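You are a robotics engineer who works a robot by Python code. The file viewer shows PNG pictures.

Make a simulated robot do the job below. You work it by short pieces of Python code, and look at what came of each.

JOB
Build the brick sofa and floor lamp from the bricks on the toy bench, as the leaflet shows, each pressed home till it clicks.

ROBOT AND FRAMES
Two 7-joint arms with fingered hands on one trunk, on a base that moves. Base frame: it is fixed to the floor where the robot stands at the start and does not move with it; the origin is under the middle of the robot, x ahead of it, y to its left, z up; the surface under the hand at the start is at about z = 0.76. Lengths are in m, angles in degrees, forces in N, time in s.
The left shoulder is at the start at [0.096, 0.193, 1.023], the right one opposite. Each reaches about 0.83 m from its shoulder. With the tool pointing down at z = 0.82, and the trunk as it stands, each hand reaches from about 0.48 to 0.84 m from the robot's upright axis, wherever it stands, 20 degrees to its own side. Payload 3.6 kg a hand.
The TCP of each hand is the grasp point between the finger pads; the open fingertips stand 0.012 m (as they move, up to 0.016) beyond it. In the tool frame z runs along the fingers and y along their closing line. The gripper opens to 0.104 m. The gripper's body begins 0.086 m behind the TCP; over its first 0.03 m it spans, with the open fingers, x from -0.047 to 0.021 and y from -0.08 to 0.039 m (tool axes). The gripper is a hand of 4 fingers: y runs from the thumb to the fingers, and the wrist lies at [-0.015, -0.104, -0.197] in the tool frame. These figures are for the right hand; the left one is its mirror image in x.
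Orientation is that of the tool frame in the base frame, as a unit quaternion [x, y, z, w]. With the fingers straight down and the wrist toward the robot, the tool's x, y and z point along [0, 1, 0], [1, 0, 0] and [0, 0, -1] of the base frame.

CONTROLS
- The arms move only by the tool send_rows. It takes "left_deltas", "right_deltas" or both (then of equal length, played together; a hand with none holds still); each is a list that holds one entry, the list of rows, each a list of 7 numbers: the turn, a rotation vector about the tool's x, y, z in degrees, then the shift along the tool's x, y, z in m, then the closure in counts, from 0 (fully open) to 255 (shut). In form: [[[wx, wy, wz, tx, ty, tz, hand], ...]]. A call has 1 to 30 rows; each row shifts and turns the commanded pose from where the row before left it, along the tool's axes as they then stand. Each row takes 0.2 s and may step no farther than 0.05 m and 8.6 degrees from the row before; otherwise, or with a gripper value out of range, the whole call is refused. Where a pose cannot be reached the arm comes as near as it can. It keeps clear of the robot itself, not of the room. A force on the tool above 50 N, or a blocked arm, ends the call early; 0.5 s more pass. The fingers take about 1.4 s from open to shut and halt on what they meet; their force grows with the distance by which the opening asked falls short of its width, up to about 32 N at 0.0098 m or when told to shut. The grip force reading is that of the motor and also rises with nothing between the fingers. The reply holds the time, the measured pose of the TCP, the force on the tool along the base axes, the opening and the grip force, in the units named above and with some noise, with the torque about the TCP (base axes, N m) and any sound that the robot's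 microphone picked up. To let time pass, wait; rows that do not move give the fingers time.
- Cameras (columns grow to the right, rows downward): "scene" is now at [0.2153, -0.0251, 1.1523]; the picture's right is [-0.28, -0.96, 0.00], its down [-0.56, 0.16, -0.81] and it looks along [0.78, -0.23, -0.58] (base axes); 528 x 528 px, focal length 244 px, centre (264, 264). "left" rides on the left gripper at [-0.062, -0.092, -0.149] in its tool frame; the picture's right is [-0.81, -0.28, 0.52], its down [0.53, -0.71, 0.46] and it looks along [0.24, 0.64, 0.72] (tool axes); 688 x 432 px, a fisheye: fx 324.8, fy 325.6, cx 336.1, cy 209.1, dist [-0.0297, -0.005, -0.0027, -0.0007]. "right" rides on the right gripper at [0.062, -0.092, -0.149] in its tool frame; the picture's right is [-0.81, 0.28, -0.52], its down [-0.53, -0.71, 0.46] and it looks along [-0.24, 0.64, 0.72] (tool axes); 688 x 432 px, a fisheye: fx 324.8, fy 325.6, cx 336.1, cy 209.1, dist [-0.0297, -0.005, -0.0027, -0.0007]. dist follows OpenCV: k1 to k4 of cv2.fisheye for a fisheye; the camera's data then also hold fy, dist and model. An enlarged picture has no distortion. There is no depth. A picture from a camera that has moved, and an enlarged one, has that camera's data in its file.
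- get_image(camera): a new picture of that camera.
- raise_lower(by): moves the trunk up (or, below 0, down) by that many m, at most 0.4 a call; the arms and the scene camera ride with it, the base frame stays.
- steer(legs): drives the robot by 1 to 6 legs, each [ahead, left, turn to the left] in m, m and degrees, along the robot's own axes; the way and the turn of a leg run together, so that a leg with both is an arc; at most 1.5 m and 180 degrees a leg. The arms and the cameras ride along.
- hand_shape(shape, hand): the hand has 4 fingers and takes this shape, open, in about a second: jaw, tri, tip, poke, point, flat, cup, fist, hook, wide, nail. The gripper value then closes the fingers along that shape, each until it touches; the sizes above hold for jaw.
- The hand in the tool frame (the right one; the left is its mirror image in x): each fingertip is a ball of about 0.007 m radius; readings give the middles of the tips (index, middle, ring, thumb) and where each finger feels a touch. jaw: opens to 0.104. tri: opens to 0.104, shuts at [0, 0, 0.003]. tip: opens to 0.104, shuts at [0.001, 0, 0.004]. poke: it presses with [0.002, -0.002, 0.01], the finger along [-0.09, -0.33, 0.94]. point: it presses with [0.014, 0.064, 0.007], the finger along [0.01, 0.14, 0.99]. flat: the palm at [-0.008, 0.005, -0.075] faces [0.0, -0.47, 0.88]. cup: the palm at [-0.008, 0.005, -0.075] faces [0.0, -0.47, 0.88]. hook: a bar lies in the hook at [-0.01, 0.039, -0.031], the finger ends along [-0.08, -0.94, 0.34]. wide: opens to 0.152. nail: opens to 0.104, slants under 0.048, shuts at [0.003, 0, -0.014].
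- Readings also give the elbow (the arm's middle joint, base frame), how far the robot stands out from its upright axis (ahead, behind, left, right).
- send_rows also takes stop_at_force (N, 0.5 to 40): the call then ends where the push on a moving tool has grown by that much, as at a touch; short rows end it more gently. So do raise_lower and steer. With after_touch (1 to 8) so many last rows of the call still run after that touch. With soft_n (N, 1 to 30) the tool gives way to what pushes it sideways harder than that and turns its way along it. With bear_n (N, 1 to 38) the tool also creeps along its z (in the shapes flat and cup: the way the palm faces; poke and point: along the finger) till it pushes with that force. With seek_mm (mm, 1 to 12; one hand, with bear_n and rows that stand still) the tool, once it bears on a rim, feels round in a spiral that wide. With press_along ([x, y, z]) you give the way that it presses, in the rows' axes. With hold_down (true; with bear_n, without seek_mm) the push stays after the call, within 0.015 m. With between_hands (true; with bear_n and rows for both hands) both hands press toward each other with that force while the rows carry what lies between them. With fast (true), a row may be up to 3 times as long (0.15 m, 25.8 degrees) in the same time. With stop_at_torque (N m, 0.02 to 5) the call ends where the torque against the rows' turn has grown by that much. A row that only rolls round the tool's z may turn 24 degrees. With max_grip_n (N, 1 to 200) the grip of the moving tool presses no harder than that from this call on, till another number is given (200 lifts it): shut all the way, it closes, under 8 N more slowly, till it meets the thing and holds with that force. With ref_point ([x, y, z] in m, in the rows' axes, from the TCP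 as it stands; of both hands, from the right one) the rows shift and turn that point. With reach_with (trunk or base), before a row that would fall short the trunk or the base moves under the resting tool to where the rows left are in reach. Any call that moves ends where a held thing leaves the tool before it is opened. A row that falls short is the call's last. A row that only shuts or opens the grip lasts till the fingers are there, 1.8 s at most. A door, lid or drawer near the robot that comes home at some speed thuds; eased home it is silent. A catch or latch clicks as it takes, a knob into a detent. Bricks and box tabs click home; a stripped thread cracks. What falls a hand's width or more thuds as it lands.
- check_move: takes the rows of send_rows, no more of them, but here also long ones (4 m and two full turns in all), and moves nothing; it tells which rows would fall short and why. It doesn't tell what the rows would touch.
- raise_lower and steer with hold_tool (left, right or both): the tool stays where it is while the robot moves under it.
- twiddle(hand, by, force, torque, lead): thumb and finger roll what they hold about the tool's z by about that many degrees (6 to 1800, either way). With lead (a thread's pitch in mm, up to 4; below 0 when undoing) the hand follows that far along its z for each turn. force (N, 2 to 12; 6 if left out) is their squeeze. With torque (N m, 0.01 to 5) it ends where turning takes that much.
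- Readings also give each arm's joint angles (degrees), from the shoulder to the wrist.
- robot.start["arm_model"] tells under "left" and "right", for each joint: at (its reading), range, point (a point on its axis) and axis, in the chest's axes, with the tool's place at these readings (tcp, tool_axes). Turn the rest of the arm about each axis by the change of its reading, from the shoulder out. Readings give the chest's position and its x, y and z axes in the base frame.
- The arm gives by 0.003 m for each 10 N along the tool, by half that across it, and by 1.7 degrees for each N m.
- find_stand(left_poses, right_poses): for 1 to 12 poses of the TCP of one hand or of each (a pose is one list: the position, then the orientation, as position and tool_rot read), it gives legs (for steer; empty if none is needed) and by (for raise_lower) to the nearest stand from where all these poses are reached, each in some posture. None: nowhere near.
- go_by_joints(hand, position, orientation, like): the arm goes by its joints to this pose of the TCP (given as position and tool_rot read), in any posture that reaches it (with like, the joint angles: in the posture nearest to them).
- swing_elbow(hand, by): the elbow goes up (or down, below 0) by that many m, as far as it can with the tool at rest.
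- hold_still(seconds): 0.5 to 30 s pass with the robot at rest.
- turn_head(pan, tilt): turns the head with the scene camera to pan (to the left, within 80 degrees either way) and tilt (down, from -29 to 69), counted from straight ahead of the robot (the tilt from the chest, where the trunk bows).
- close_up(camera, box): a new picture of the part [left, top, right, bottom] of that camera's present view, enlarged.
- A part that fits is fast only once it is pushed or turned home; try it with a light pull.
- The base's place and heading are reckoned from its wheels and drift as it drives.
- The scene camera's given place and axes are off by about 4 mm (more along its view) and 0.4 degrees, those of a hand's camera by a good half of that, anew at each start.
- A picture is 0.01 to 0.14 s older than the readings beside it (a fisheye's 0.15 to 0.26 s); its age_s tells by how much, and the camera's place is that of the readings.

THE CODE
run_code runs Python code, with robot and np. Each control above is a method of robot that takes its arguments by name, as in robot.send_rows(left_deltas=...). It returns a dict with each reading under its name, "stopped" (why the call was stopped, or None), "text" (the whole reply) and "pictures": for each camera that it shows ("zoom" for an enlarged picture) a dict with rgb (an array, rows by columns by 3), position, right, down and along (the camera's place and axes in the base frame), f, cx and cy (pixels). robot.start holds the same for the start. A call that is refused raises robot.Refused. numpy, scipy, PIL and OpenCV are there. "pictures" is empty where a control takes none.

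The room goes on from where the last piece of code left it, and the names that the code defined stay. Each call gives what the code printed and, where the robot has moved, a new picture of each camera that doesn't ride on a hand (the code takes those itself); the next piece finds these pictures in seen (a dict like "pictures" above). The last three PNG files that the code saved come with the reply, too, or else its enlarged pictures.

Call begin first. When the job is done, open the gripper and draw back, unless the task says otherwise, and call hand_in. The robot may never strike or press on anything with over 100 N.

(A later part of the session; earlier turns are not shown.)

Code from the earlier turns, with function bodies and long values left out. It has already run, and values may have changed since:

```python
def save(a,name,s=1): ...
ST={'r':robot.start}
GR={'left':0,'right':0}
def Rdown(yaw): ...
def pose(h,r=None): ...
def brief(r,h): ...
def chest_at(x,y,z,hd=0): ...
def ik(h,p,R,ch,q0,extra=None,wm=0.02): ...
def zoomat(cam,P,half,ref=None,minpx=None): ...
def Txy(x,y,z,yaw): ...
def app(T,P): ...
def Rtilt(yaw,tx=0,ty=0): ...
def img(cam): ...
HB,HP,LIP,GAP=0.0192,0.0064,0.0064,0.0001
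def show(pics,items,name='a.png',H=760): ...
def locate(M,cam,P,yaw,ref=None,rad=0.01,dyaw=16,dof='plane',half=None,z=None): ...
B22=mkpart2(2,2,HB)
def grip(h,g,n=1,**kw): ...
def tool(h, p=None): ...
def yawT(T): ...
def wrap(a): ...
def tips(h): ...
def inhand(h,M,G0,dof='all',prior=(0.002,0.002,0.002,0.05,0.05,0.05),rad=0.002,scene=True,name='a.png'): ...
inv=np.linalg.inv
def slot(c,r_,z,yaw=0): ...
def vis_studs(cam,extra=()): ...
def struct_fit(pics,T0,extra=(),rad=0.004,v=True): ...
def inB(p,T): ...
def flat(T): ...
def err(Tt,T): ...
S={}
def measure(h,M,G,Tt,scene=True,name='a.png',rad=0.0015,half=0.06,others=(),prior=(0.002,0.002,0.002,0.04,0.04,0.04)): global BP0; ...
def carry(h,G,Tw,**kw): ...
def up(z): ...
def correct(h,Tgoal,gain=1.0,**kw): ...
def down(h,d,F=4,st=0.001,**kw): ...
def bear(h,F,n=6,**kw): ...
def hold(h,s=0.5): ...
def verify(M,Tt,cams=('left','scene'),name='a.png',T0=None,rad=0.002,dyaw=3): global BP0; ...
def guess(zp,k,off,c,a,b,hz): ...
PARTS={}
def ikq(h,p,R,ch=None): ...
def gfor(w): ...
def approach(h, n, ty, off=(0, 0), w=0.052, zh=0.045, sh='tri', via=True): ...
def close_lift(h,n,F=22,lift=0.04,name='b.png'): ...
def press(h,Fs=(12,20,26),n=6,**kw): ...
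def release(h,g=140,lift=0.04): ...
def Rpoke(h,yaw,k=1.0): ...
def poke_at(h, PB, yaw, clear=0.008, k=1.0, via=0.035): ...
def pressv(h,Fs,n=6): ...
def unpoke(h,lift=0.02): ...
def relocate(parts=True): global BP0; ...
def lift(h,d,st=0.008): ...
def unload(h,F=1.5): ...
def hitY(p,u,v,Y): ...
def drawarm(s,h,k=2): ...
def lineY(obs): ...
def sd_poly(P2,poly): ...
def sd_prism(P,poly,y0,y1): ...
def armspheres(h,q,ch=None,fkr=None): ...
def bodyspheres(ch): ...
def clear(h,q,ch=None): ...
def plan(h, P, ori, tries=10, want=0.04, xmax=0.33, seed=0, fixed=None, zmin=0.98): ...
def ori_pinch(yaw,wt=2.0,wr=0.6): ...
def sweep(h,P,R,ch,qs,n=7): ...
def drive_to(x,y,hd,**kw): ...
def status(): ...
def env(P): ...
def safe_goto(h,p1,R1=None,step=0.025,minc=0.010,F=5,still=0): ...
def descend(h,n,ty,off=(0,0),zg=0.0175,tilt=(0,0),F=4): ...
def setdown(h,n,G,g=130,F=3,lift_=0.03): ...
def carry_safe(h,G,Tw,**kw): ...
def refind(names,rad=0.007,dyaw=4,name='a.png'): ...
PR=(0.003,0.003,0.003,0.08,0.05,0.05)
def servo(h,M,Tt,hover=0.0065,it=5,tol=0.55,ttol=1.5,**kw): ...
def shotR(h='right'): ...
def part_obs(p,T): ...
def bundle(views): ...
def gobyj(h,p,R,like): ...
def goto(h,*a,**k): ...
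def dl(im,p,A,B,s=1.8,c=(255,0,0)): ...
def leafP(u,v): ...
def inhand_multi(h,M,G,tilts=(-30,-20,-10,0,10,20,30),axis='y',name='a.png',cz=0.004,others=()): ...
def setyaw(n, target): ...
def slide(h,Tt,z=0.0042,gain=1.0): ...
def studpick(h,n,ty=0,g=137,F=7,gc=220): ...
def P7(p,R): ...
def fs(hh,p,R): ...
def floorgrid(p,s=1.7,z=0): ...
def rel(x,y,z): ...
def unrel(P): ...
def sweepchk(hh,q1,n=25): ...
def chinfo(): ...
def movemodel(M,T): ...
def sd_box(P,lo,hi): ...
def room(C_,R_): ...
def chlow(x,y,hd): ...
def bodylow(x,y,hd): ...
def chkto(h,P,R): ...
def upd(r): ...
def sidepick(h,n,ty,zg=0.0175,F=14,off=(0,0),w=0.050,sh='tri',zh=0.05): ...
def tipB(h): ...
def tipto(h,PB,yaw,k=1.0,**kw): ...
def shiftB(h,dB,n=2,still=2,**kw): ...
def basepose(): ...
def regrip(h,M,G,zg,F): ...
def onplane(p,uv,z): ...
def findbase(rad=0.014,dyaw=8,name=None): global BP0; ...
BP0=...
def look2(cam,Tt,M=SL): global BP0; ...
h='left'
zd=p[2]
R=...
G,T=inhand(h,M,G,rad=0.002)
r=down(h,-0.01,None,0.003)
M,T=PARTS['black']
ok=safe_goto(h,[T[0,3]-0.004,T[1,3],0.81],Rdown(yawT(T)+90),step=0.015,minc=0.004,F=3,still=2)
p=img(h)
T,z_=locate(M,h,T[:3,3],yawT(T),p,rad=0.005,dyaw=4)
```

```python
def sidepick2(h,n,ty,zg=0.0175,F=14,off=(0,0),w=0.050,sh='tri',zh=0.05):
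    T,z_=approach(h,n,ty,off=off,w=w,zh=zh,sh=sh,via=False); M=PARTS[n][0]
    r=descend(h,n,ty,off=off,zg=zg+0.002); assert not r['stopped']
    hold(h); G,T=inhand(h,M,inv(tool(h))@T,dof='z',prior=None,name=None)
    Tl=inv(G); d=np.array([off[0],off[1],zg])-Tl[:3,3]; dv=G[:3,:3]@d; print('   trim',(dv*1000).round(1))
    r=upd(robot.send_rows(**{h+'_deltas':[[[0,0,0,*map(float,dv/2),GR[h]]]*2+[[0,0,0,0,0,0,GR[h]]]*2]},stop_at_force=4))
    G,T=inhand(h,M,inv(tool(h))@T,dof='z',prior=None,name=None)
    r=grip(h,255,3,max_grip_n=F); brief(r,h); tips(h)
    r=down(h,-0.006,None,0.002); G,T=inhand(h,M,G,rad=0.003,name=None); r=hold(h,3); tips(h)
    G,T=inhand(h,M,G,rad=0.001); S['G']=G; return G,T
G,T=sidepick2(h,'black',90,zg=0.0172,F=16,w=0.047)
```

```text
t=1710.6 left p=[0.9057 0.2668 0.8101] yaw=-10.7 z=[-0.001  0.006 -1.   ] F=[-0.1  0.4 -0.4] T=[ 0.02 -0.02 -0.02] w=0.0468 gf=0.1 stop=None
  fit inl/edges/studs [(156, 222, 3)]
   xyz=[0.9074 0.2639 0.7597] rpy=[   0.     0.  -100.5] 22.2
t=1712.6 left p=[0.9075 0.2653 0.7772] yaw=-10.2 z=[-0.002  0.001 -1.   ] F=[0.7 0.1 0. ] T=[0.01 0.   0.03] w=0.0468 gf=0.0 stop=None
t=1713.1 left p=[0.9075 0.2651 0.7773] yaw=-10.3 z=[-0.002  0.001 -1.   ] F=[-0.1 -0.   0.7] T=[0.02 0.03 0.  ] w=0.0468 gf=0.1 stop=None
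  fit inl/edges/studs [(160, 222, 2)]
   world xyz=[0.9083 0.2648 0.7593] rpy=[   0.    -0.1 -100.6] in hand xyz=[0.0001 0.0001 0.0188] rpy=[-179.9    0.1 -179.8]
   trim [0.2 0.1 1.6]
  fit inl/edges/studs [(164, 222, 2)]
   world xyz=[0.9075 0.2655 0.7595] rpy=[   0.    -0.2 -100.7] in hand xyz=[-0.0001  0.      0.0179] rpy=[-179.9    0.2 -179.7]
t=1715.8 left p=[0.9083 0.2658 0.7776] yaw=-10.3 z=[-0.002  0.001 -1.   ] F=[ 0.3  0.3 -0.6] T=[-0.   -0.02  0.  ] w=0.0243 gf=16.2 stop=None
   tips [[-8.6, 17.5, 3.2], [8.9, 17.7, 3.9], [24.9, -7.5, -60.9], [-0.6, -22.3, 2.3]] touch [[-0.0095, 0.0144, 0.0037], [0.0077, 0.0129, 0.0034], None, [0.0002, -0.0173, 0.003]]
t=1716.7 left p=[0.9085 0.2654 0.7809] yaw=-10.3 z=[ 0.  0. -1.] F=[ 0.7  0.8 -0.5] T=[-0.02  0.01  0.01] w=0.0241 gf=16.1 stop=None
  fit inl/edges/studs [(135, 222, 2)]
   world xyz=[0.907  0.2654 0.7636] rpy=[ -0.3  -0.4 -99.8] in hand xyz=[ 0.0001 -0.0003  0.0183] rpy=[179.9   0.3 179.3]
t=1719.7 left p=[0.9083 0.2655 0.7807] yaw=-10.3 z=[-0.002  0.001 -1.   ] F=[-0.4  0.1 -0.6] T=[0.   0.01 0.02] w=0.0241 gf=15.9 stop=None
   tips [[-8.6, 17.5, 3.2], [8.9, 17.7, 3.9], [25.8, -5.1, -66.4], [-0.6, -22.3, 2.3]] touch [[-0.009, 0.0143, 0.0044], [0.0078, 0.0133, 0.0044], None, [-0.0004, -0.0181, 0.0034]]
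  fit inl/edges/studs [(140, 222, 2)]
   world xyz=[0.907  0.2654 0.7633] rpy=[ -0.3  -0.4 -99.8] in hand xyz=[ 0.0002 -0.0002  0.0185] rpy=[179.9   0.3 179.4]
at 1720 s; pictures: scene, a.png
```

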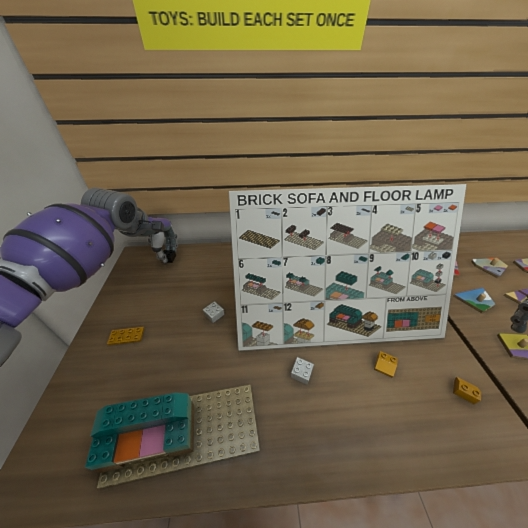

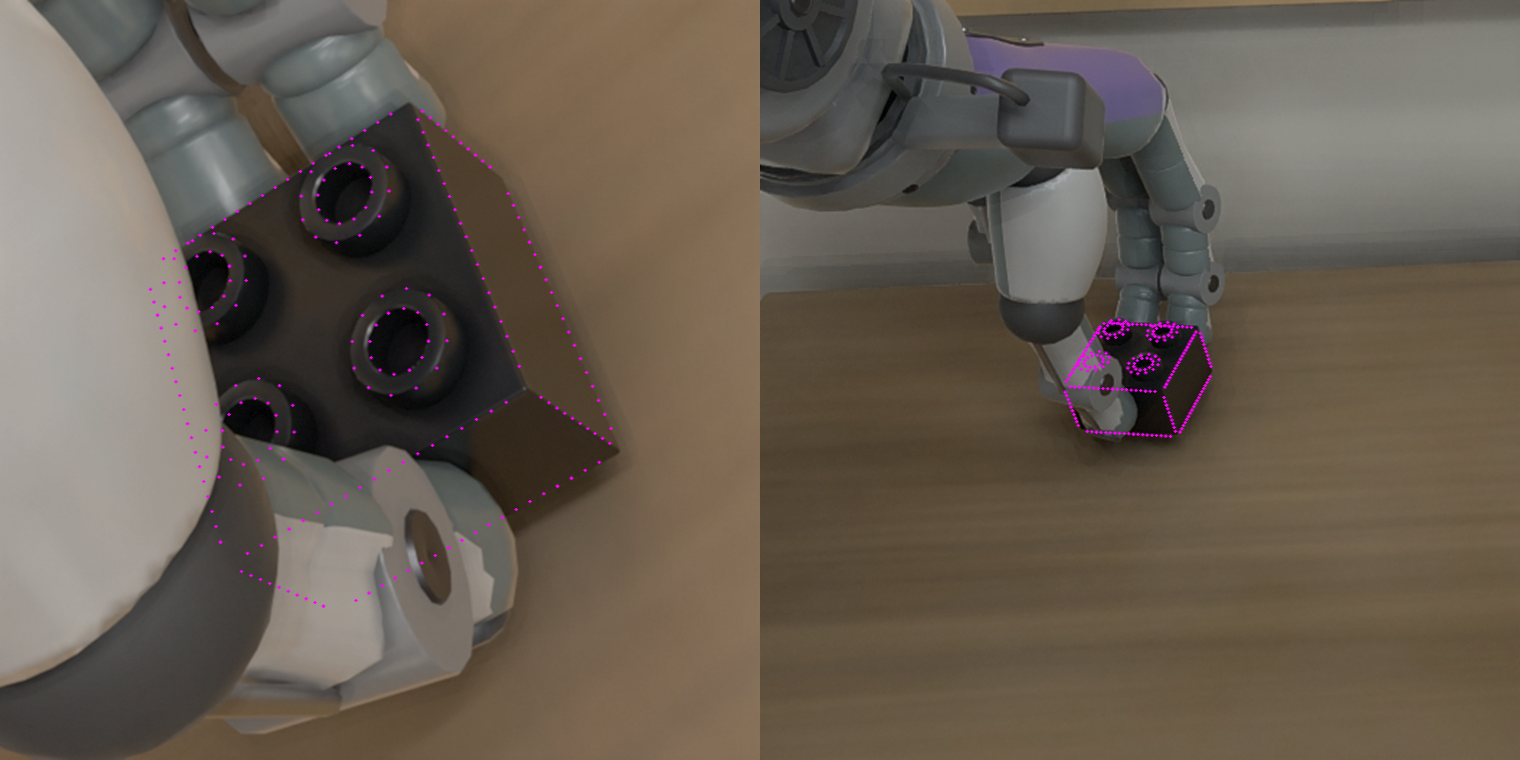

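```python
r=down(h,-0.012,None,0.004)
r=carry(h,G,Txy(0.80,0.26,0.80,-95),step=0.015,ang=3); assert not r['stopped']
r=carry(h,G,Txy(0.79,0.26,0.82,-92),step=0.015,ang=3); assert not r['stopped']; tips(h)
Tt=slot(11.5,2.5,HP,0); P=app(BP0@Tt,[0,0,0.02]); print(P)
ql=np.array(ST['r']['left_joint angles']); qr=np.array(ST['r']['right_joint angles'])
for st_ in [(0.02,0.05),(0.02,0.0),(0.02,-0.04),(-0.02,0.0),(-0.02,-0.04),(0.05,-0.04)]:
  for cz in (1.10,1.15):
    c_=chest_at(st_[0],st_[1],cz,0)
    q,e,m=ik('left',P,Rdown(6),c_,ql); q2,e2,m2=ik('left',P+[0,0,0.065],Rdown(6),c_,q); q3,e3,m3=ik('right',np.array([0.47,-0.10,0.85]),Rtilt(78,-8,0),c_,qr)
    print(st_,cz,q.round(0),round(e,4),round(m),q2.round(0),round(m2),'| R',q3.round(0),round(m3))
```

```text
t=1720.7 left p=[0.9081 0.2658 0.7929] yaw=-10.3 z=[ 0.  0. -1.] F=[-0.7  0.7  0.2] T=[ 0.   -0.01  0.  ] w=0.0236 gf=15.9 stop=None
t=1722.7 left p=[0.7997 0.2606 0.8202] yaw=-5.8 z=[ 0.002  0.006 -1.   ] F=[-0.6  0.3 -0.2] T=[ 0.   -0.01  0.  ] w=0.0234 gf=15.6 stop=None
t=1723.5 left p=[0.7914 0.2588 0.839 ] yaw=-2.3 z=[ 0.003  0.008 -1.   ] F=[-0.1 -0.6  0. ] T=[-0.03 -0.01  0.02] w=0.0234 gf=16.0 stop=None
   tips [[-8.6, 17.5, 3.2], [8.2, 17.7, 5.1], [25.8, -5.1, -66.4], [-0.6, -22.3, 2.3]] touch [[-0.0094, 0.0138, 0.0047], [0.0081, 0.0132, 0.0051], None, [-0.0002, -0.0177, 0.0029]]
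[0.5025 0.0808 0.7861]
(0.02, 0.05) 1.1 [102.  30. -90. 120.  33. -94.  95.] 0.0 21 [122.  30. -99. 124.  49. -90. 103.] 20 | R [104.  68. -81. 116. 110. -50. -42.] 28
(0.02, 0.05) 1.15 [ 98.  28. -99. 113.  30. -85.  99.] 0.0 30 [ 113.   28. -104.  119.   42.  -85.  103.] 25 | R [ 91.  65. -79. 110. 107. -47. -48.] 34
(0.02, 0.0) 1.1 [ 97.  40. -85. 125.  31. -92.  89.] 0.0 19 [114.  40. -91. 128.  45. -92.  94.] 16 | R [105.  62. -82. 118. 102. -47. -31.] 26
(0.02, 0.0) 1.15 [ 84.  38. -83. 118.  24. -86.  86.] 0.0 26 [103.  39. -93. 123.  37. -87.  93.] 21 | R [ 93.  59. -81. 112.  99. -44. -36.] 32
(0.02, -0.04) 1.1 [ 91.  47. -79. 127.  31. -89.  83.] 0.0 17 [110.  48. -87. 131.  44. -90.  88.] 13 | R [108.  56. -86. 118.  96. -45. -22.] 26
(0.02, -0.04) 1.15 [ 73.  44. -71. 120.  22. -85.  77.] 0.0 24 [ 92.  47. -81. 126.  34. -88.  84.] 18 | R [ 95.  53. -83. 113.  93. -43. -27.] 31
(-0.02, 0.0) 1.1 [ 97.  38. -83. 116.  33. -87.  84.] 0.0 28 [115.  39. -91. 120.  46. -87.  89.] 24 | R [108.  57. -85. 108. 107. -48. -37.] 36
(-0.02, 0.0) 1.15 [ 77.  34. -71. 109.  22. -85.  74.] 0.0 30 [ 90.  36. -76. 115.  33. -89.  79.] 26 | R [ 94.  53. -80. 102. 103. -48. -42.] 42
(-0.02, -0.04) 1.1 [ 91.  44. -76. 119.  32. -86.  78.] 0.0 25 [106.  46. -81. 122.  44. -88.  80.] 22 | R [110.  51. -87. 109. 102. -46. -29.] 35
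(-0.02, -0.04) 1.15 [ 74.  40. -67. 112.  23. -82.  70.] 0.0 32 [ 86.  43. -71. 117.  33. -87.  74.] 27 | R [ 95.  48. -81. 103.  98. -46. -35.] 41
(0.05, -0.04) 1.1 [ 97.  49. -88. 133.  31. -90.  91.] 0.0 11 [ 121.   49. -100.  137.   46.  -87.   97.] 7 | R [108.  59. -86. 125.  91. -44. -17.] 19
(0.05, -0.04) 1.15 [ 80.  47. -82. 126.  22. -85.  86.] 0.0 18 [ 96.  49. -88. 132.  34. -89.  90.] 12 | R [ 96.  56. -86. 119.  88. -41. -22.] 25
at 1723 s; pictures: scene
```

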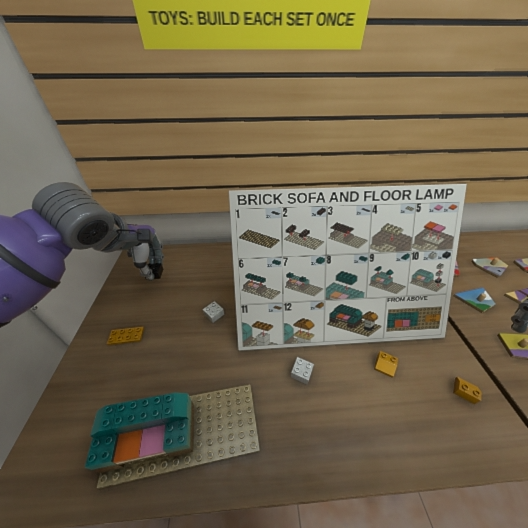

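```python
r=drive_to(-0.01,-0.02,0); status(); tips(h)
findbase(rad=0.012,dyaw=3)
refind(['white1','white2','amber1','amber2','amberP'],rad=0.01)
```

```text
base [-0.0067 -0.0231 -0.3   ] None [0.669, 0.28, 0.48, 0.554]
   left [0.6102 0.1835 0.8378] [90.2, 46.5, -54.4, 99.9, 44.9, -75.4, 41.8] (0.091, 'fing', 'leaf')
   right [ 0.3262 -0.4058  0.9304] [112.1, 118.9, -75.2, 130.6, 109.6, -55.5, -20.9] (0.201, 'fing', 'table')
   body [0.4732 0.4818 0.6522 0.3383] [ 0.0636 -0.0234  1.1012]
   tips [[-8.6, 17.5, 3.2], [8.2, 17.7, 5.1], [25.8, -5.1, -66.4], [-0.6, -22.3, 2.3]] touch [[-0.0102, 0.0141, 0.0039], [0.0074, 0.014, 0.0048], None, [0.0, -0.017, 0.0034]]
   struct[scene] studs 61/62 med 0.07 xyz=[0.4952 0.1601 0.7602] rpy=[  0.   -0.  -84.2]
   base moved xyz=[0.0003 0.001  0.    ] rpy=[ 0.   0.  -0.1]  now xyz=[0.4952 0.1601 0.7597] rpy=[  0.    0.  -84.2]
white1   fit inl/edges/studs [(188, 222, 4)]
   xyz=[ 0.5693 -0.0413  0.7597] rpy=[   0.    0. -120.] 23.0
white2   fit inl/edges/studs [(188, 222, 4)]
   xyz=[0.714  0.128  0.7597] rpy=[   0.     0.  -138.7] 22.7
amber1   fit inl/edges/studs [(91, 195, 2)]
   xyz=[ 0.5684 -0.1991  0.7597] rpy=[  0.    0.  146.8] 24.3
amber2   fit inl/edges/studs [(76, 134, 2)]
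   xyz=[ 0.5144 -0.3197  0.7597] rpy=[  0.    0.  -40.2] 23.9
amberP   fit inl/edges/studs [(206, 279, 8)]
   xyz=[0.6734 0.305  0.7597] rpy=[  0.   0. -87.] 24.1
at 1725 s; pictures: scene, a.png
```

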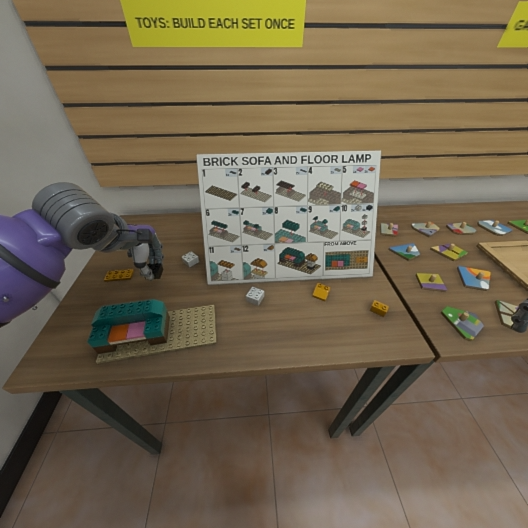

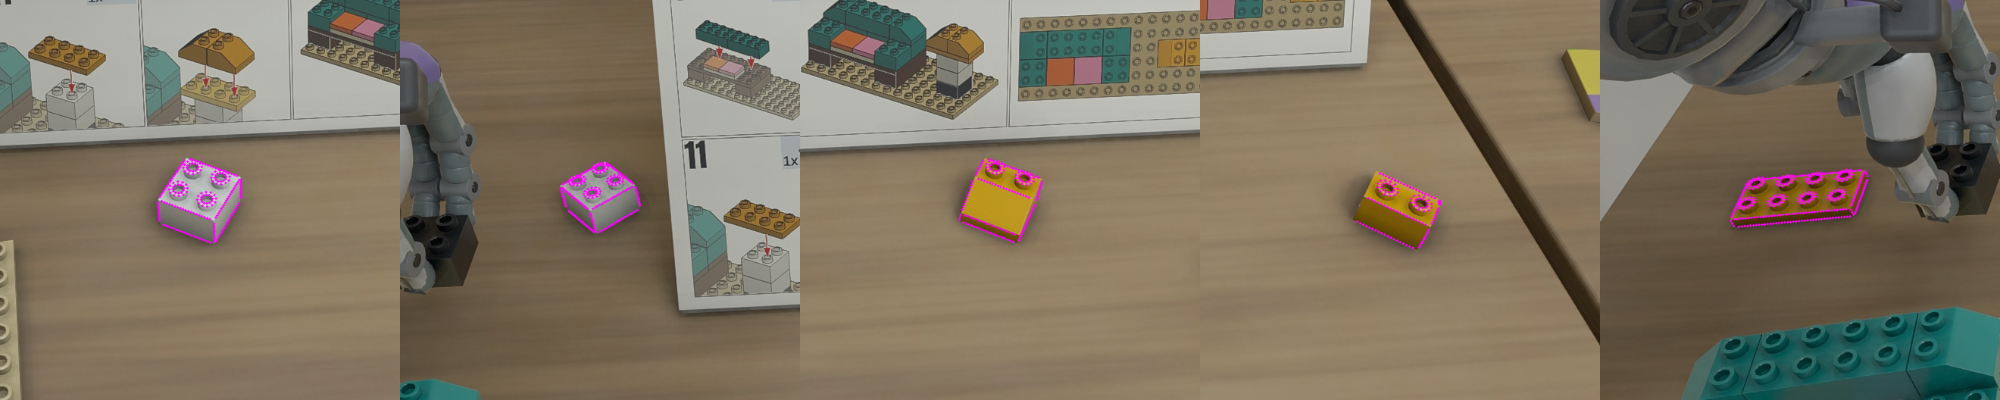

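```python
M=B22; Tt=slot(11.5,2.5,HP,0)
ok=safe_goto('right',[0.46,-0.12,0.83],Rtilt(78,-8,0),step=0.05); assert ok
r=carry(h,G,Txy(0.59,0.16,0.845,-88),step=0.012,ang=3); assert not r['stopped']
r=carry(h,G,BP0@Tt@up(0.075),step=0.012,ang=3); assert not r['stopped']
r=carry(h,G,BP0@Tt@up(0.02),step=0.008,ang=3,still=2,stop_at_force=3); assert not r['stopped']; print(r['left_joint angles']); tips(h)
KW=dict(scene=True,others=['right'],prior=PR)
G,T=measure(h,M,G,Tt,name='a.png',rad=0.002,**KW)
```

```text
t=1742.2 right p=[ 0.4592 -0.1192  0.8314] yaw=77.7 z=[ 0.026  0.138 -0.99 ] F=[ 0.8 -1.3 -0.1] T=[-0.01  0.    0.  ] w=0.047 gf=0.1 stop=None
   worst (0.103, 'fing', 'table') q [104.3, 58.9, -82.0, 113.8, 100.9, -46.2, -33.3]
t=1743.4 left p=[0.5901 0.16   0.8645] yaw=1.2 z=[ 0.003  0.008 -1.   ] F=[ 0.4  0.8 -0.4] T=[-0.04 -0.03  0.02] w=0.0238 gf=15.8 stop=None
t=1746.6 left p=[0.5053 0.0793 0.8596] yaw=5.2 z=[-0.001  0.007 -1.   ] F=[ 0.8 -0.2  0.5] T=[-0.01 -0.   -0.02] w=0.0237 gf=15.9 stop=None
t=1749.4 left p=[0.5033 0.0811 0.804 ] yaw=5.2 z=[-0.001  0.007 -1.   ] F=[-0.4 -0.1  0.1] T=[-0.09 -0.03  0.01] w=0.0238 gf=16.0 stop=None
[83.6, 38.9, -62.0, 122.5, 28.3, -95.8, 70.6]
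   tips [[-8.6, 17.5, 3.2], [8.1, 17.1, 4.5], [25.8, -5.1, -66.4], [0.4, -22.7, 2.6]] touch [[-0.0091, 0.0124, 0.0044], [0.0081, 0.0124, 0.004], None, [-0.0001, -0.0181, 0.0036]]
   struct[left] studs 22/23 med 0.05 xyz=[0.4976 0.1596 0.7602] rpy=[  0.   -0.1 -84.3]
   struct[scene] studs 50/50 med 0.05 xyz=[0.4957 0.1603 0.7597] rpy=[  0.1  -0.1 -84.2]
   struct[right] studs 54/56 med 0.06 xyz=[0.4975 0.1614 0.7602] rpy=[  0.1  -0.  -84.1]
  fit inl/edges/studs [(140, 222, 1), (109, 222, 0), (124, 222, 1)]
   ERR mm/deg [ 1.04 -4.57 20.87 -1.02 -0.94  0.61]  in hand xyz=[-0.0006 -0.002   0.0168] rpy=[179.2   1.3 178.7]
at 1749 s; pictures: scene, a.png
```

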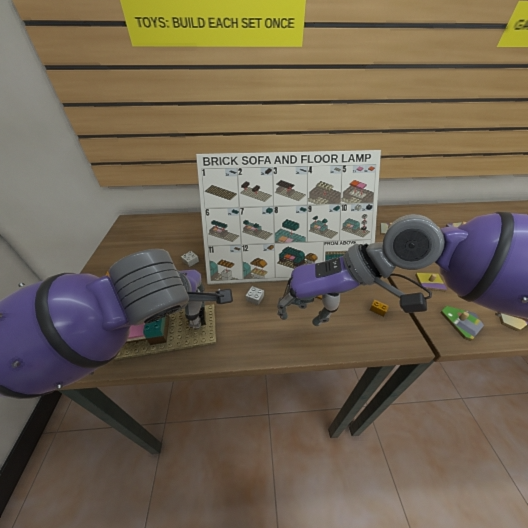

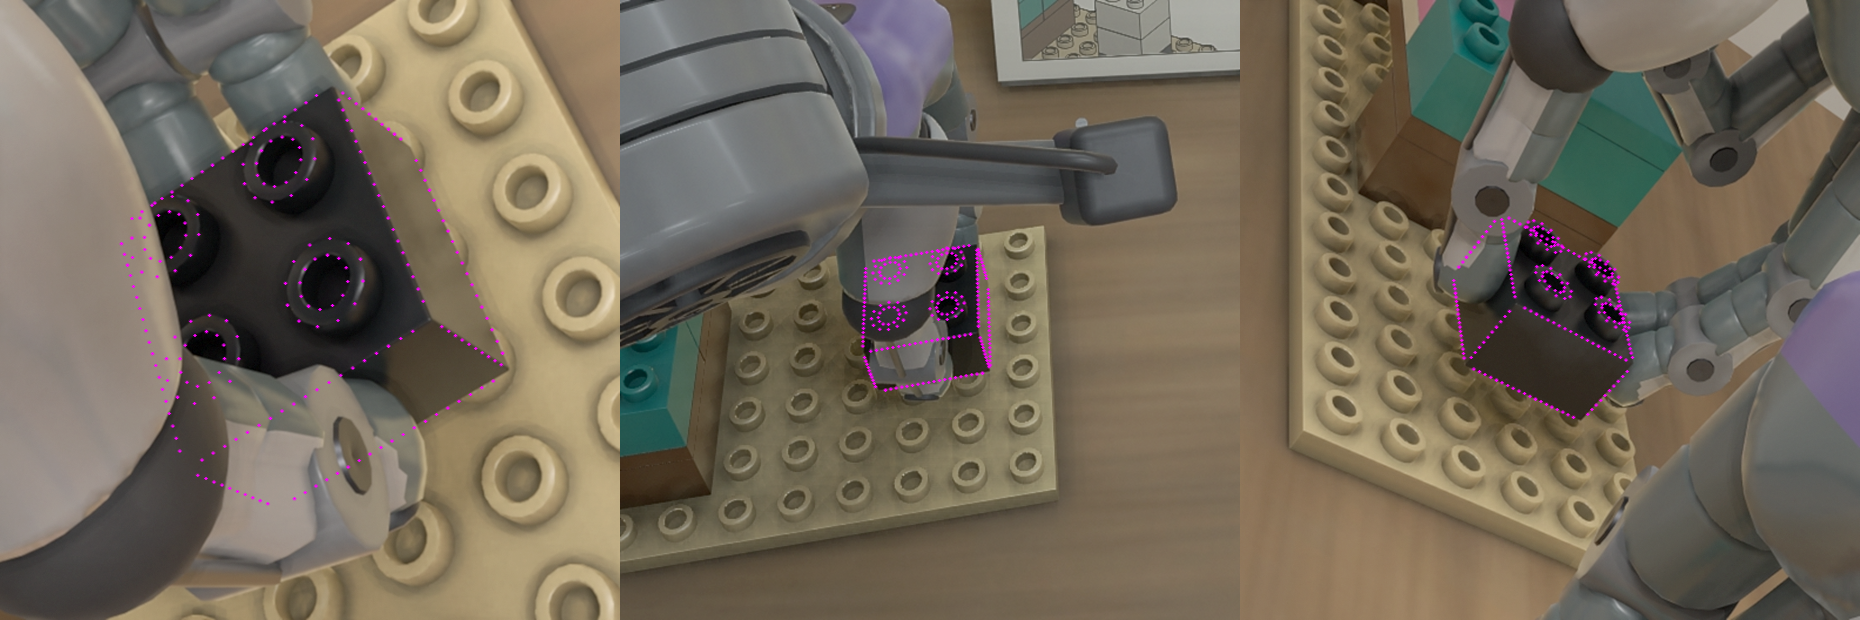

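```python
ok=servo(h,M,Tt,hover=0.007,name='b.png',tol=0.5,**KW); print(ok,err(Tt,S['T']).round(2)); tips(h)
if ok:
    r=down(h,0.008,3,0.0008); tips(h)
    G,T=measure(h,M,S['G'],Tt,**KW)
```

```text
struct[left] studs 23/23 med 0.04 xyz=[0.4967 0.1611 0.7596] rpy=[ -0.   -0.1 -84.6]
   struct[scene] studs 43/43 med 0.05 xyz=[0.4956 0.1604 0.7598] rpy=[  0.1  -0.2 -84.2]
   struct[right] studs 45/46 med 0.06 xyz=[0.4973 0.1608 0.7606] rpy=[  0.1  -0.1 -84.1]
  fit inl/edges/studs [(79, 222, 1), (113, 222, 0), (119, 222, 0)]
   ERR mm/deg [ 0.87 -0.5   9.75 -0.14 -0.86  0.3 ]  in hand xyz=[-0.0007 -0.0026  0.016 ] rpy=[179.    1.6 178.9]
   struct[left] studs 25/25 med 0.06 xyz=[0.4966 0.1592 0.7593] rpy=[ -0.1  -0.2 -84.2]
   struct[scene] studs 38/38 med 0.05 xyz=[0.4956 0.1603 0.7598] rpy=[  0.1  -0.2 -84.2]
   struct[right] studs 47/47 med 0.07 xyz=[0.4973 0.1608 0.7606] rpy=[  0.   -0.1 -84.1]
  fit inl/edges/studs [(130, 222, 1), (67, 177, 0), (129, 222, 0)]
   ERR mm/deg [-1.03  0.89  7.36  0.25  0.44  0.36]  in hand xyz=[-0.0007 -0.0022  0.0166] rpy=[179.1   1.3 178.4]
   struct[left] studs 22/22 med 0.05 xyz=[0.4969 0.1601 0.76  ] rpy=[  0.   -0.2 -84.3]
   struct[scene] studs 41/41 med 0.04 xyz=[0.4956 0.1604 0.7598] rpy=[  0.1  -0.1 -84.2]
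   struct[right] studs 47/47 med 0.11 xyz=[0.4973 0.1606 0.7605] rpy=[  0.   -0.1 -84.2]
  fit inl/edges/studs [(123, 222, 1), (66, 177, 0), (134, 222, 0)]
   ERR mm/deg [ 0.07 -0.66  7.75  0.13  0.3   0.49]  in hand xyz=[-0.0009 -0.0025  0.0162] rpy=[179.1   1.4 178.3]
   struct[left] studs 21/22 med 0.07 xyz=[0.4974 0.1603 0.7615] rpy=[ -0.   -0.1 -84.2]
   struct[scene] studs 42/42 med 0.04 xyz=[0.4956 0.1604 0.7598] rpy=[  0.1  -0.1 -84.2]
   struct[right] studs 46/46 med 0.06 xyz=[0.4973 0.1611 0.7603] rpy=[  0.1  -0.1 -84.1]
  fit inl/edges/studs [(133, 222, 1), (104, 222, 0), (136, 222, 0)]
   ERR mm/deg [ 0.27 -0.51  6.24  0.11 -0.25 -0.31]  in hand xyz=[-0.0007 -0.0022  0.0166] rpy=[179.2   1.5 178.6]
   struct[left] studs 25/25 med 0.07 xyz=[0.4974 0.1601 0.7605] rpy=[ -0.2  -0.1 -84.2]
   struct[scene] studs 42/42 med 0.05 xyz=[0.4956 0.1604 0.7597] rpy=[  0.1  -0.1 -84.2]
   struct[right] studs 47/47 med 0.08 xyz=[0.4973 0.1608 0.7604] rpy=[  0.   -0.1 -84.1]
  fit inl/edges/studs [(144, 222, 1), (103, 222, 0), (109, 222, 0)]
   ERR mm/deg [ 0.23  0.76  7.07  0.36 -0.01 -1.15]  in hand xyz=[-0.0006 -0.0019  0.0168] rpy=[179.4   1.3 179.4]
True [ 0.23  0.76  7.07  0.36 -0.01 -1.15]
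   tips [[-8.6, 17.5, 3.2], [7.5, 18.0, 4.4], [25.8, -5.1, -66.4], [0.7, -23.7, 2.9]] touch [[-0.0092, 0.0128, 0.0046], [0.0082, 0.0128, 0.0033], None, [0.0001, -0.0172, 0.0026]]
t=1755.4 left p=[0.5072 0.0815 0.7868] yaw=4.0 z=[ 0.013  0.022 -1.   ] F=[ 0.3 -0.2  1.8] T=[-0.    0.05 -0.03] w=0.0232 gf=15.5 stop=stopped in row 7 (left hand): the force on the tool changed by as much as was asked; the commanded pose now lies on the row's line, as far along as the tool got
   > stopped in row 7 (left hand): the force on the tool changed by as much as was asked; the commanded pose now lies on the row's line, as far along as the tool got
   tips [[-8.6, 17.5, 3.2], [7.5, 18.0, 4.4], [25.8, -5.1, -66.4], [0.2, -22.2, 2.5]] touch [[-0.0088, 0.0131, 0.0047], [0.0081, 0.0133, 0.0041], None, [-0.0006, -0.0179, 0.0032]]
   struct[left] studs 24/25 med 0.09 xyz=[0.4968 0.1614 0.759 ] rpy=[ -0.1  -0.1 -84.3]
   struct[scene] studs 38/39 med 0.05 xyz=[0.4956 0.1603 0.7599] rpy=[  0.1  -0.1 -84.2]
   struct[right] studs 47/47 med 0.07 xyz=[0.4972 0.1609 0.7605] rpy=[  0.1  -0.1 -84.1]
  fit inl/edges/studs [(123, 222, 1), (105, 222, 0), (130, 222, 0)]
   ERR mm/deg [ 0.13  0.56  3.99 -0.46  0.7  -1.89]  in hand xyz=[-0.0005 -0.0022  0.0165] rpy=[ 178.6    0.6 -179.8]
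at 1755 s; pictures: scene, b.png, a.png
```

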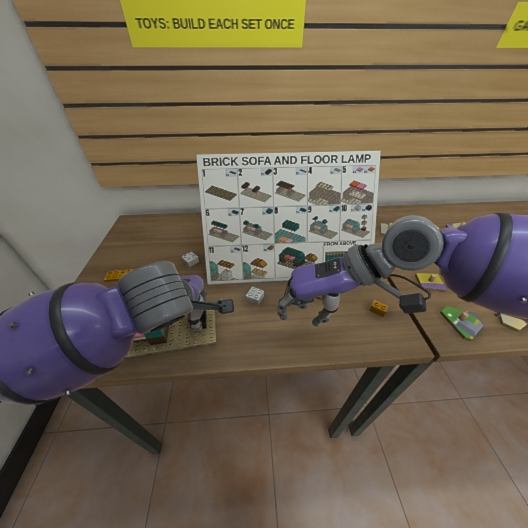

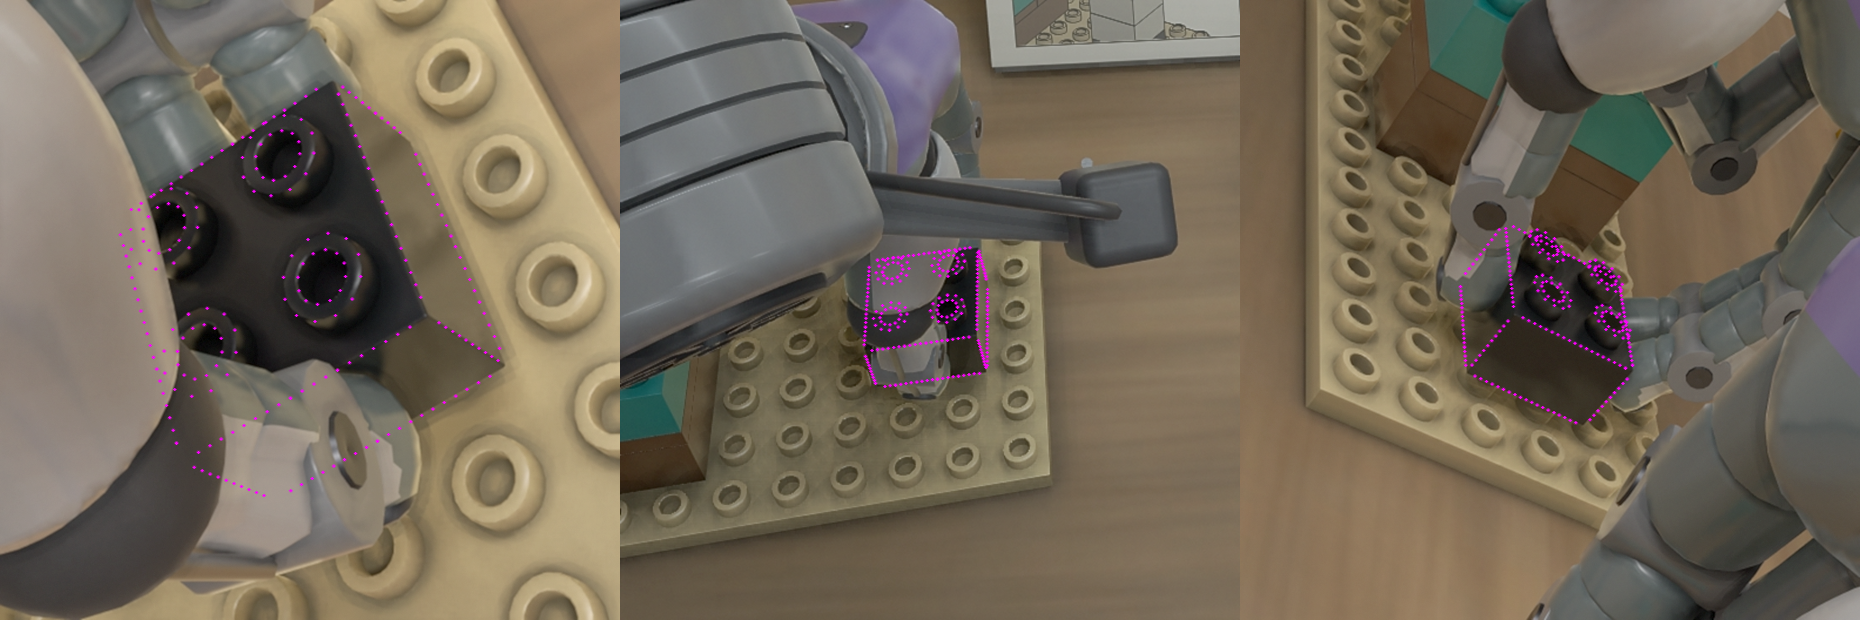

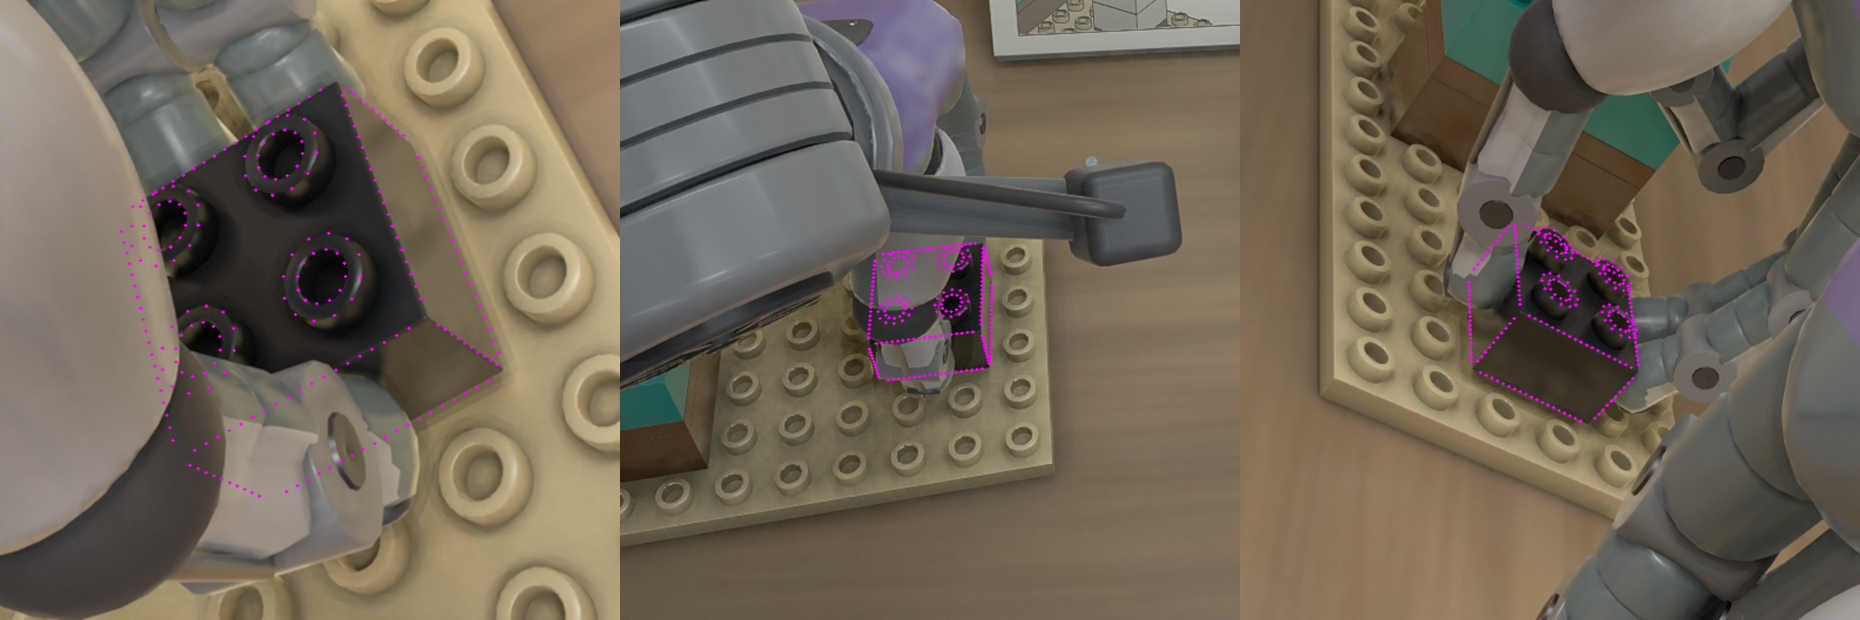

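```python
r=correct(h,Tt@up(0.0041),0.9); G,T=measure(h,M,S['G'],Tt,name=None,**KW)
r=down(h,0.004,3,0.0007); G,T=measure(h,M,S['G'],Tt,**KW)
```

```text
struct[left] studs 24/24 med 0.07 xyz=[0.4966 0.16   0.7597] rpy=[ -0.3   0.1 -83.9]
   struct[scene] studs 36/37 med 0.04 xyz=[0.4957 0.1602 0.7598] rpy=[  0.1  -0.1 -84.2]
   struct[right] studs 47/48 med 0.08 xyz=[0.4974 0.1606 0.7604] rpy=[  0.   -0.1 -84.2]
  fit inl/edges/studs [(135, 222, 1), (111, 222, 0), (131, 222, 0)]
   ERR mm/deg [-0.38  0.55  4.08  0.02  0.01 -0.12]  in hand xyz=[-0.0005 -0.0021  0.0166] rpy=[178.8   0.7 179.9]
t=1757.4 left p=[0.5077 0.0822 0.7861] yaw=5.9 z=[ 0.017  0.018 -1.   ] F=[-0.1  0.3  1.8] T=[-0.03  0.03 -0.04] w=0.0242 gf=16.0 stop=stopped in row 5 (left hand): the force on the tool changed by as much as was asked; the commanded pose now lies on the row's line, as far along as the tool got
   > stopped in row 5 (left hand): the force on the tool changed by as much as was asked; the commanded pose now lies on the row's line, as far along as the tool got
   struct[left] studs 23/24 med 0.08 xyz=[0.4981 0.1602 0.76  ] rpy=[ -0.1  -0.2 -84. ]
   struct[scene] studs 37/37 med 0.06 xyz=[0.4961 0.1599 0.7599] rpy=[  0.1  -0.1 -83.9]
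   struct[right] studs 48/48 med 0.08 xyz=[0.4978 0.1603 0.7606] rpy=[  0.1  -0.1 -83.8]
  fit inl/edges/studs [(133, 222, 1), (63, 177, 0), (133, 222, 0)]
   ERR mm/deg [-0.14 -0.19  3.23  0.31 -0.36  0.58]  in hand xyz=[-0.001  -0.0023  0.0162] rpy=[179.2   1.3 179. ]
at 1757 s; pictures: scene, a.png
```

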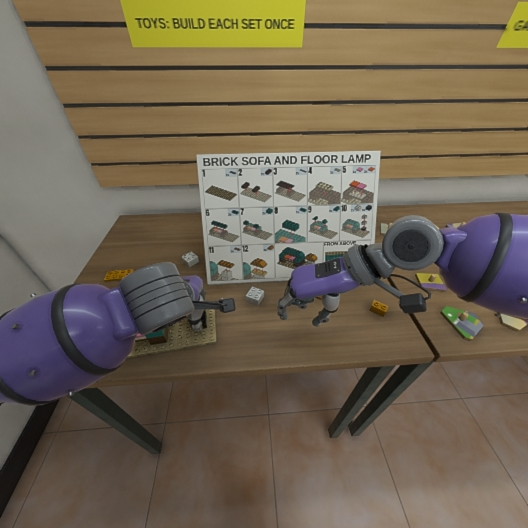

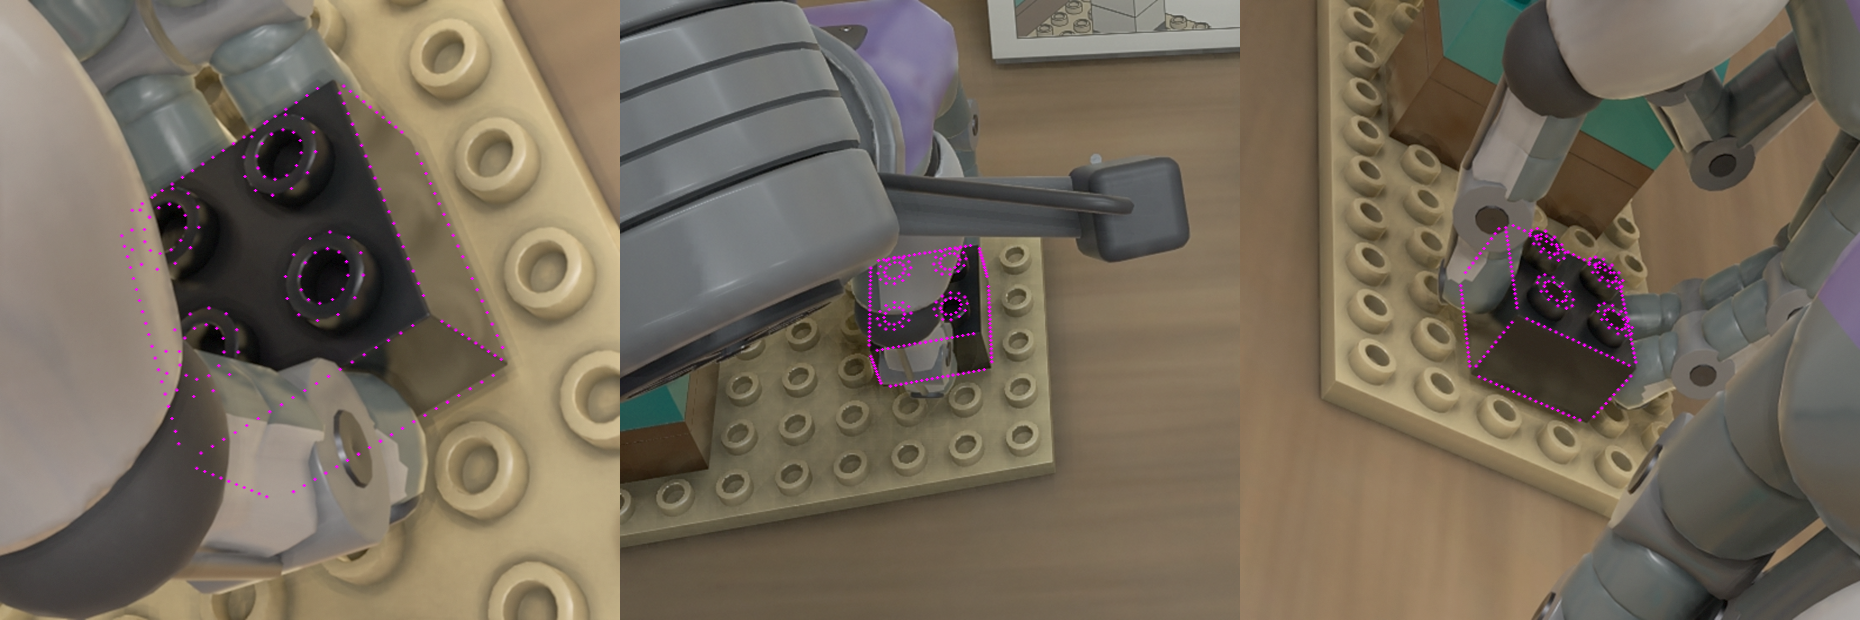

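```python
def stick_release(h,Fs=(5,9),w=0.042):
    ok=pressv(h,Fs); tips(h)
    S['allow_loss']=True
    unload(h); r=grip(h,gfor(w),3); brief(r,h)
    S['allow_loss']=False
    r=down(h,-0.012,None,0.003); lift(h,0.04); return ok
ok=stick_release(h)
T=verify(M,Tt,cams=('left','right'),T0=Tt@up(0.0025),rad=0.001,dyaw=1,name='b.png')
c0=Tt[:3,3]; lift(h,0.02)
r=poke_at(h,c0+[0,0,HB+0.0025],-10,via=0.06); print((tipB(h)-c0)*1000, r['left_joint angles'])
look2('right',Tt,M)
```

```text
t=1759.0 left p=[0.5079 0.0821 0.7856] yaw=5.9 z=[ 0.019  0.017 -1.   ] F=[-0.6 -0.1  6.3] T=[ 0.01  0.03 -0.05] w=0.0242 gf=16.3 stop=None
t=1760.4 left p=[0.5073 0.0816 0.7843] yaw=5.6 z=[ 0.02   0.014 -1.   ] F=[-1.9  0.4  9.2] T=[-0.03  0.07 -0.04] w=0.0239 gf=15.8 stop=None
   tips [[-8.5, 17.5, 3.3], [8.8, 17.9, 5.3], [25.8, -5.1, -66.4], [0.2, -22.2, 2.5]] touch [[-0.0094, 0.0131, 0.0029], [0.0086, 0.0132, 0.0053], None, [0.0004, -0.019, 0.003]]
t=1761.8 left p=[0.5072 0.0817 0.7848] yaw=5.8 z=[ 0.018  0.015 -1.   ] F=[-0.2  0.   1.4] T=[ 0.01 -0.02 -0.05] w=0.0235 gf=15.6 stop=None
t=1764.0 left p=[0.5062 0.0825 0.7844] yaw=5.8 z=[ 0.018  0.015 -1.   ] F=[-1.  -0.5 -0.7] T=[0.   0.01 0.  ] w=0.0413 gf=0.1 stop=None
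t=1765.3 left p=[0.5056 0.0818 0.7954] yaw=5.8 z=[ 0.018  0.015 -1.   ] F=[ 0.1 -0.   0. ] T=[ 0.02 -0.02  0.  ] w=0.0413 gf=0.0 stop=None
t=1767.0 left p=[0.5057 0.0832 0.8368] yaw=5.8 z=[ 0.018  0.015 -1.   ] F=[-1.  -0.4  0.7] T=[ 0.03 -0.01  0.  ] w=0.0413 gf=0.1 stop=None
   struct[left] studs 38/41 med 0.06 xyz=[0.4981 0.16   0.7624] rpy=[  0.1   0.  -83.8]
   struct[right] studs 54/54 med 0.07 xyz=[0.4981 0.1613 0.7601] rpy=[  0.1  -0.  -83.8]
  fit inl/edges/studs [(182, 222, 3), (167, 222, 1)]
   VERIFY [-0.22  0.18  2.12  0.24 -2.02  0.36]
t=1767.9 left p=[0.5068 0.0836 0.8567] yaw=5.9 z=[ 0.018  0.015 -1.   ] F=[-0.1  0.4  0.3] T=[-0.   -0.02 -0.01] w=0.0413 gf=0.0 stop=None
   tip err [1.5 1.8 7.8]
t=1775.2 left p=[0.5072 0.085  0.8015] yaw=-8.9 z=[ 0.309 -0.146 -0.94 ] F=[0.2 0.2 1.2] T=[-0.04  0.03  0.01] w=0.0 gf=0.1 stop=stopped in row 7 (left hand): the force on the tool changed by as much as was asked; the commanded pose now lies on the row's line, as far along as the tool got
   > stopped in row 7 (left hand): the force on the tool changed by as much as was asked; the commanded pose now lies on the row's line, as far along as the tool got
[-0.3663  0.9017 33.0201] [71.1, 52.6, -61.7, 130.1, 9.4, -64.5, 68.9]
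   struct[right] studs 52/54 med 0.08 xyz=[0.498  0.1608 0.7604] rpy=[  0.1  -0.  -83.8]
at 1775 s; pictures: scene, b.png, a.png
```

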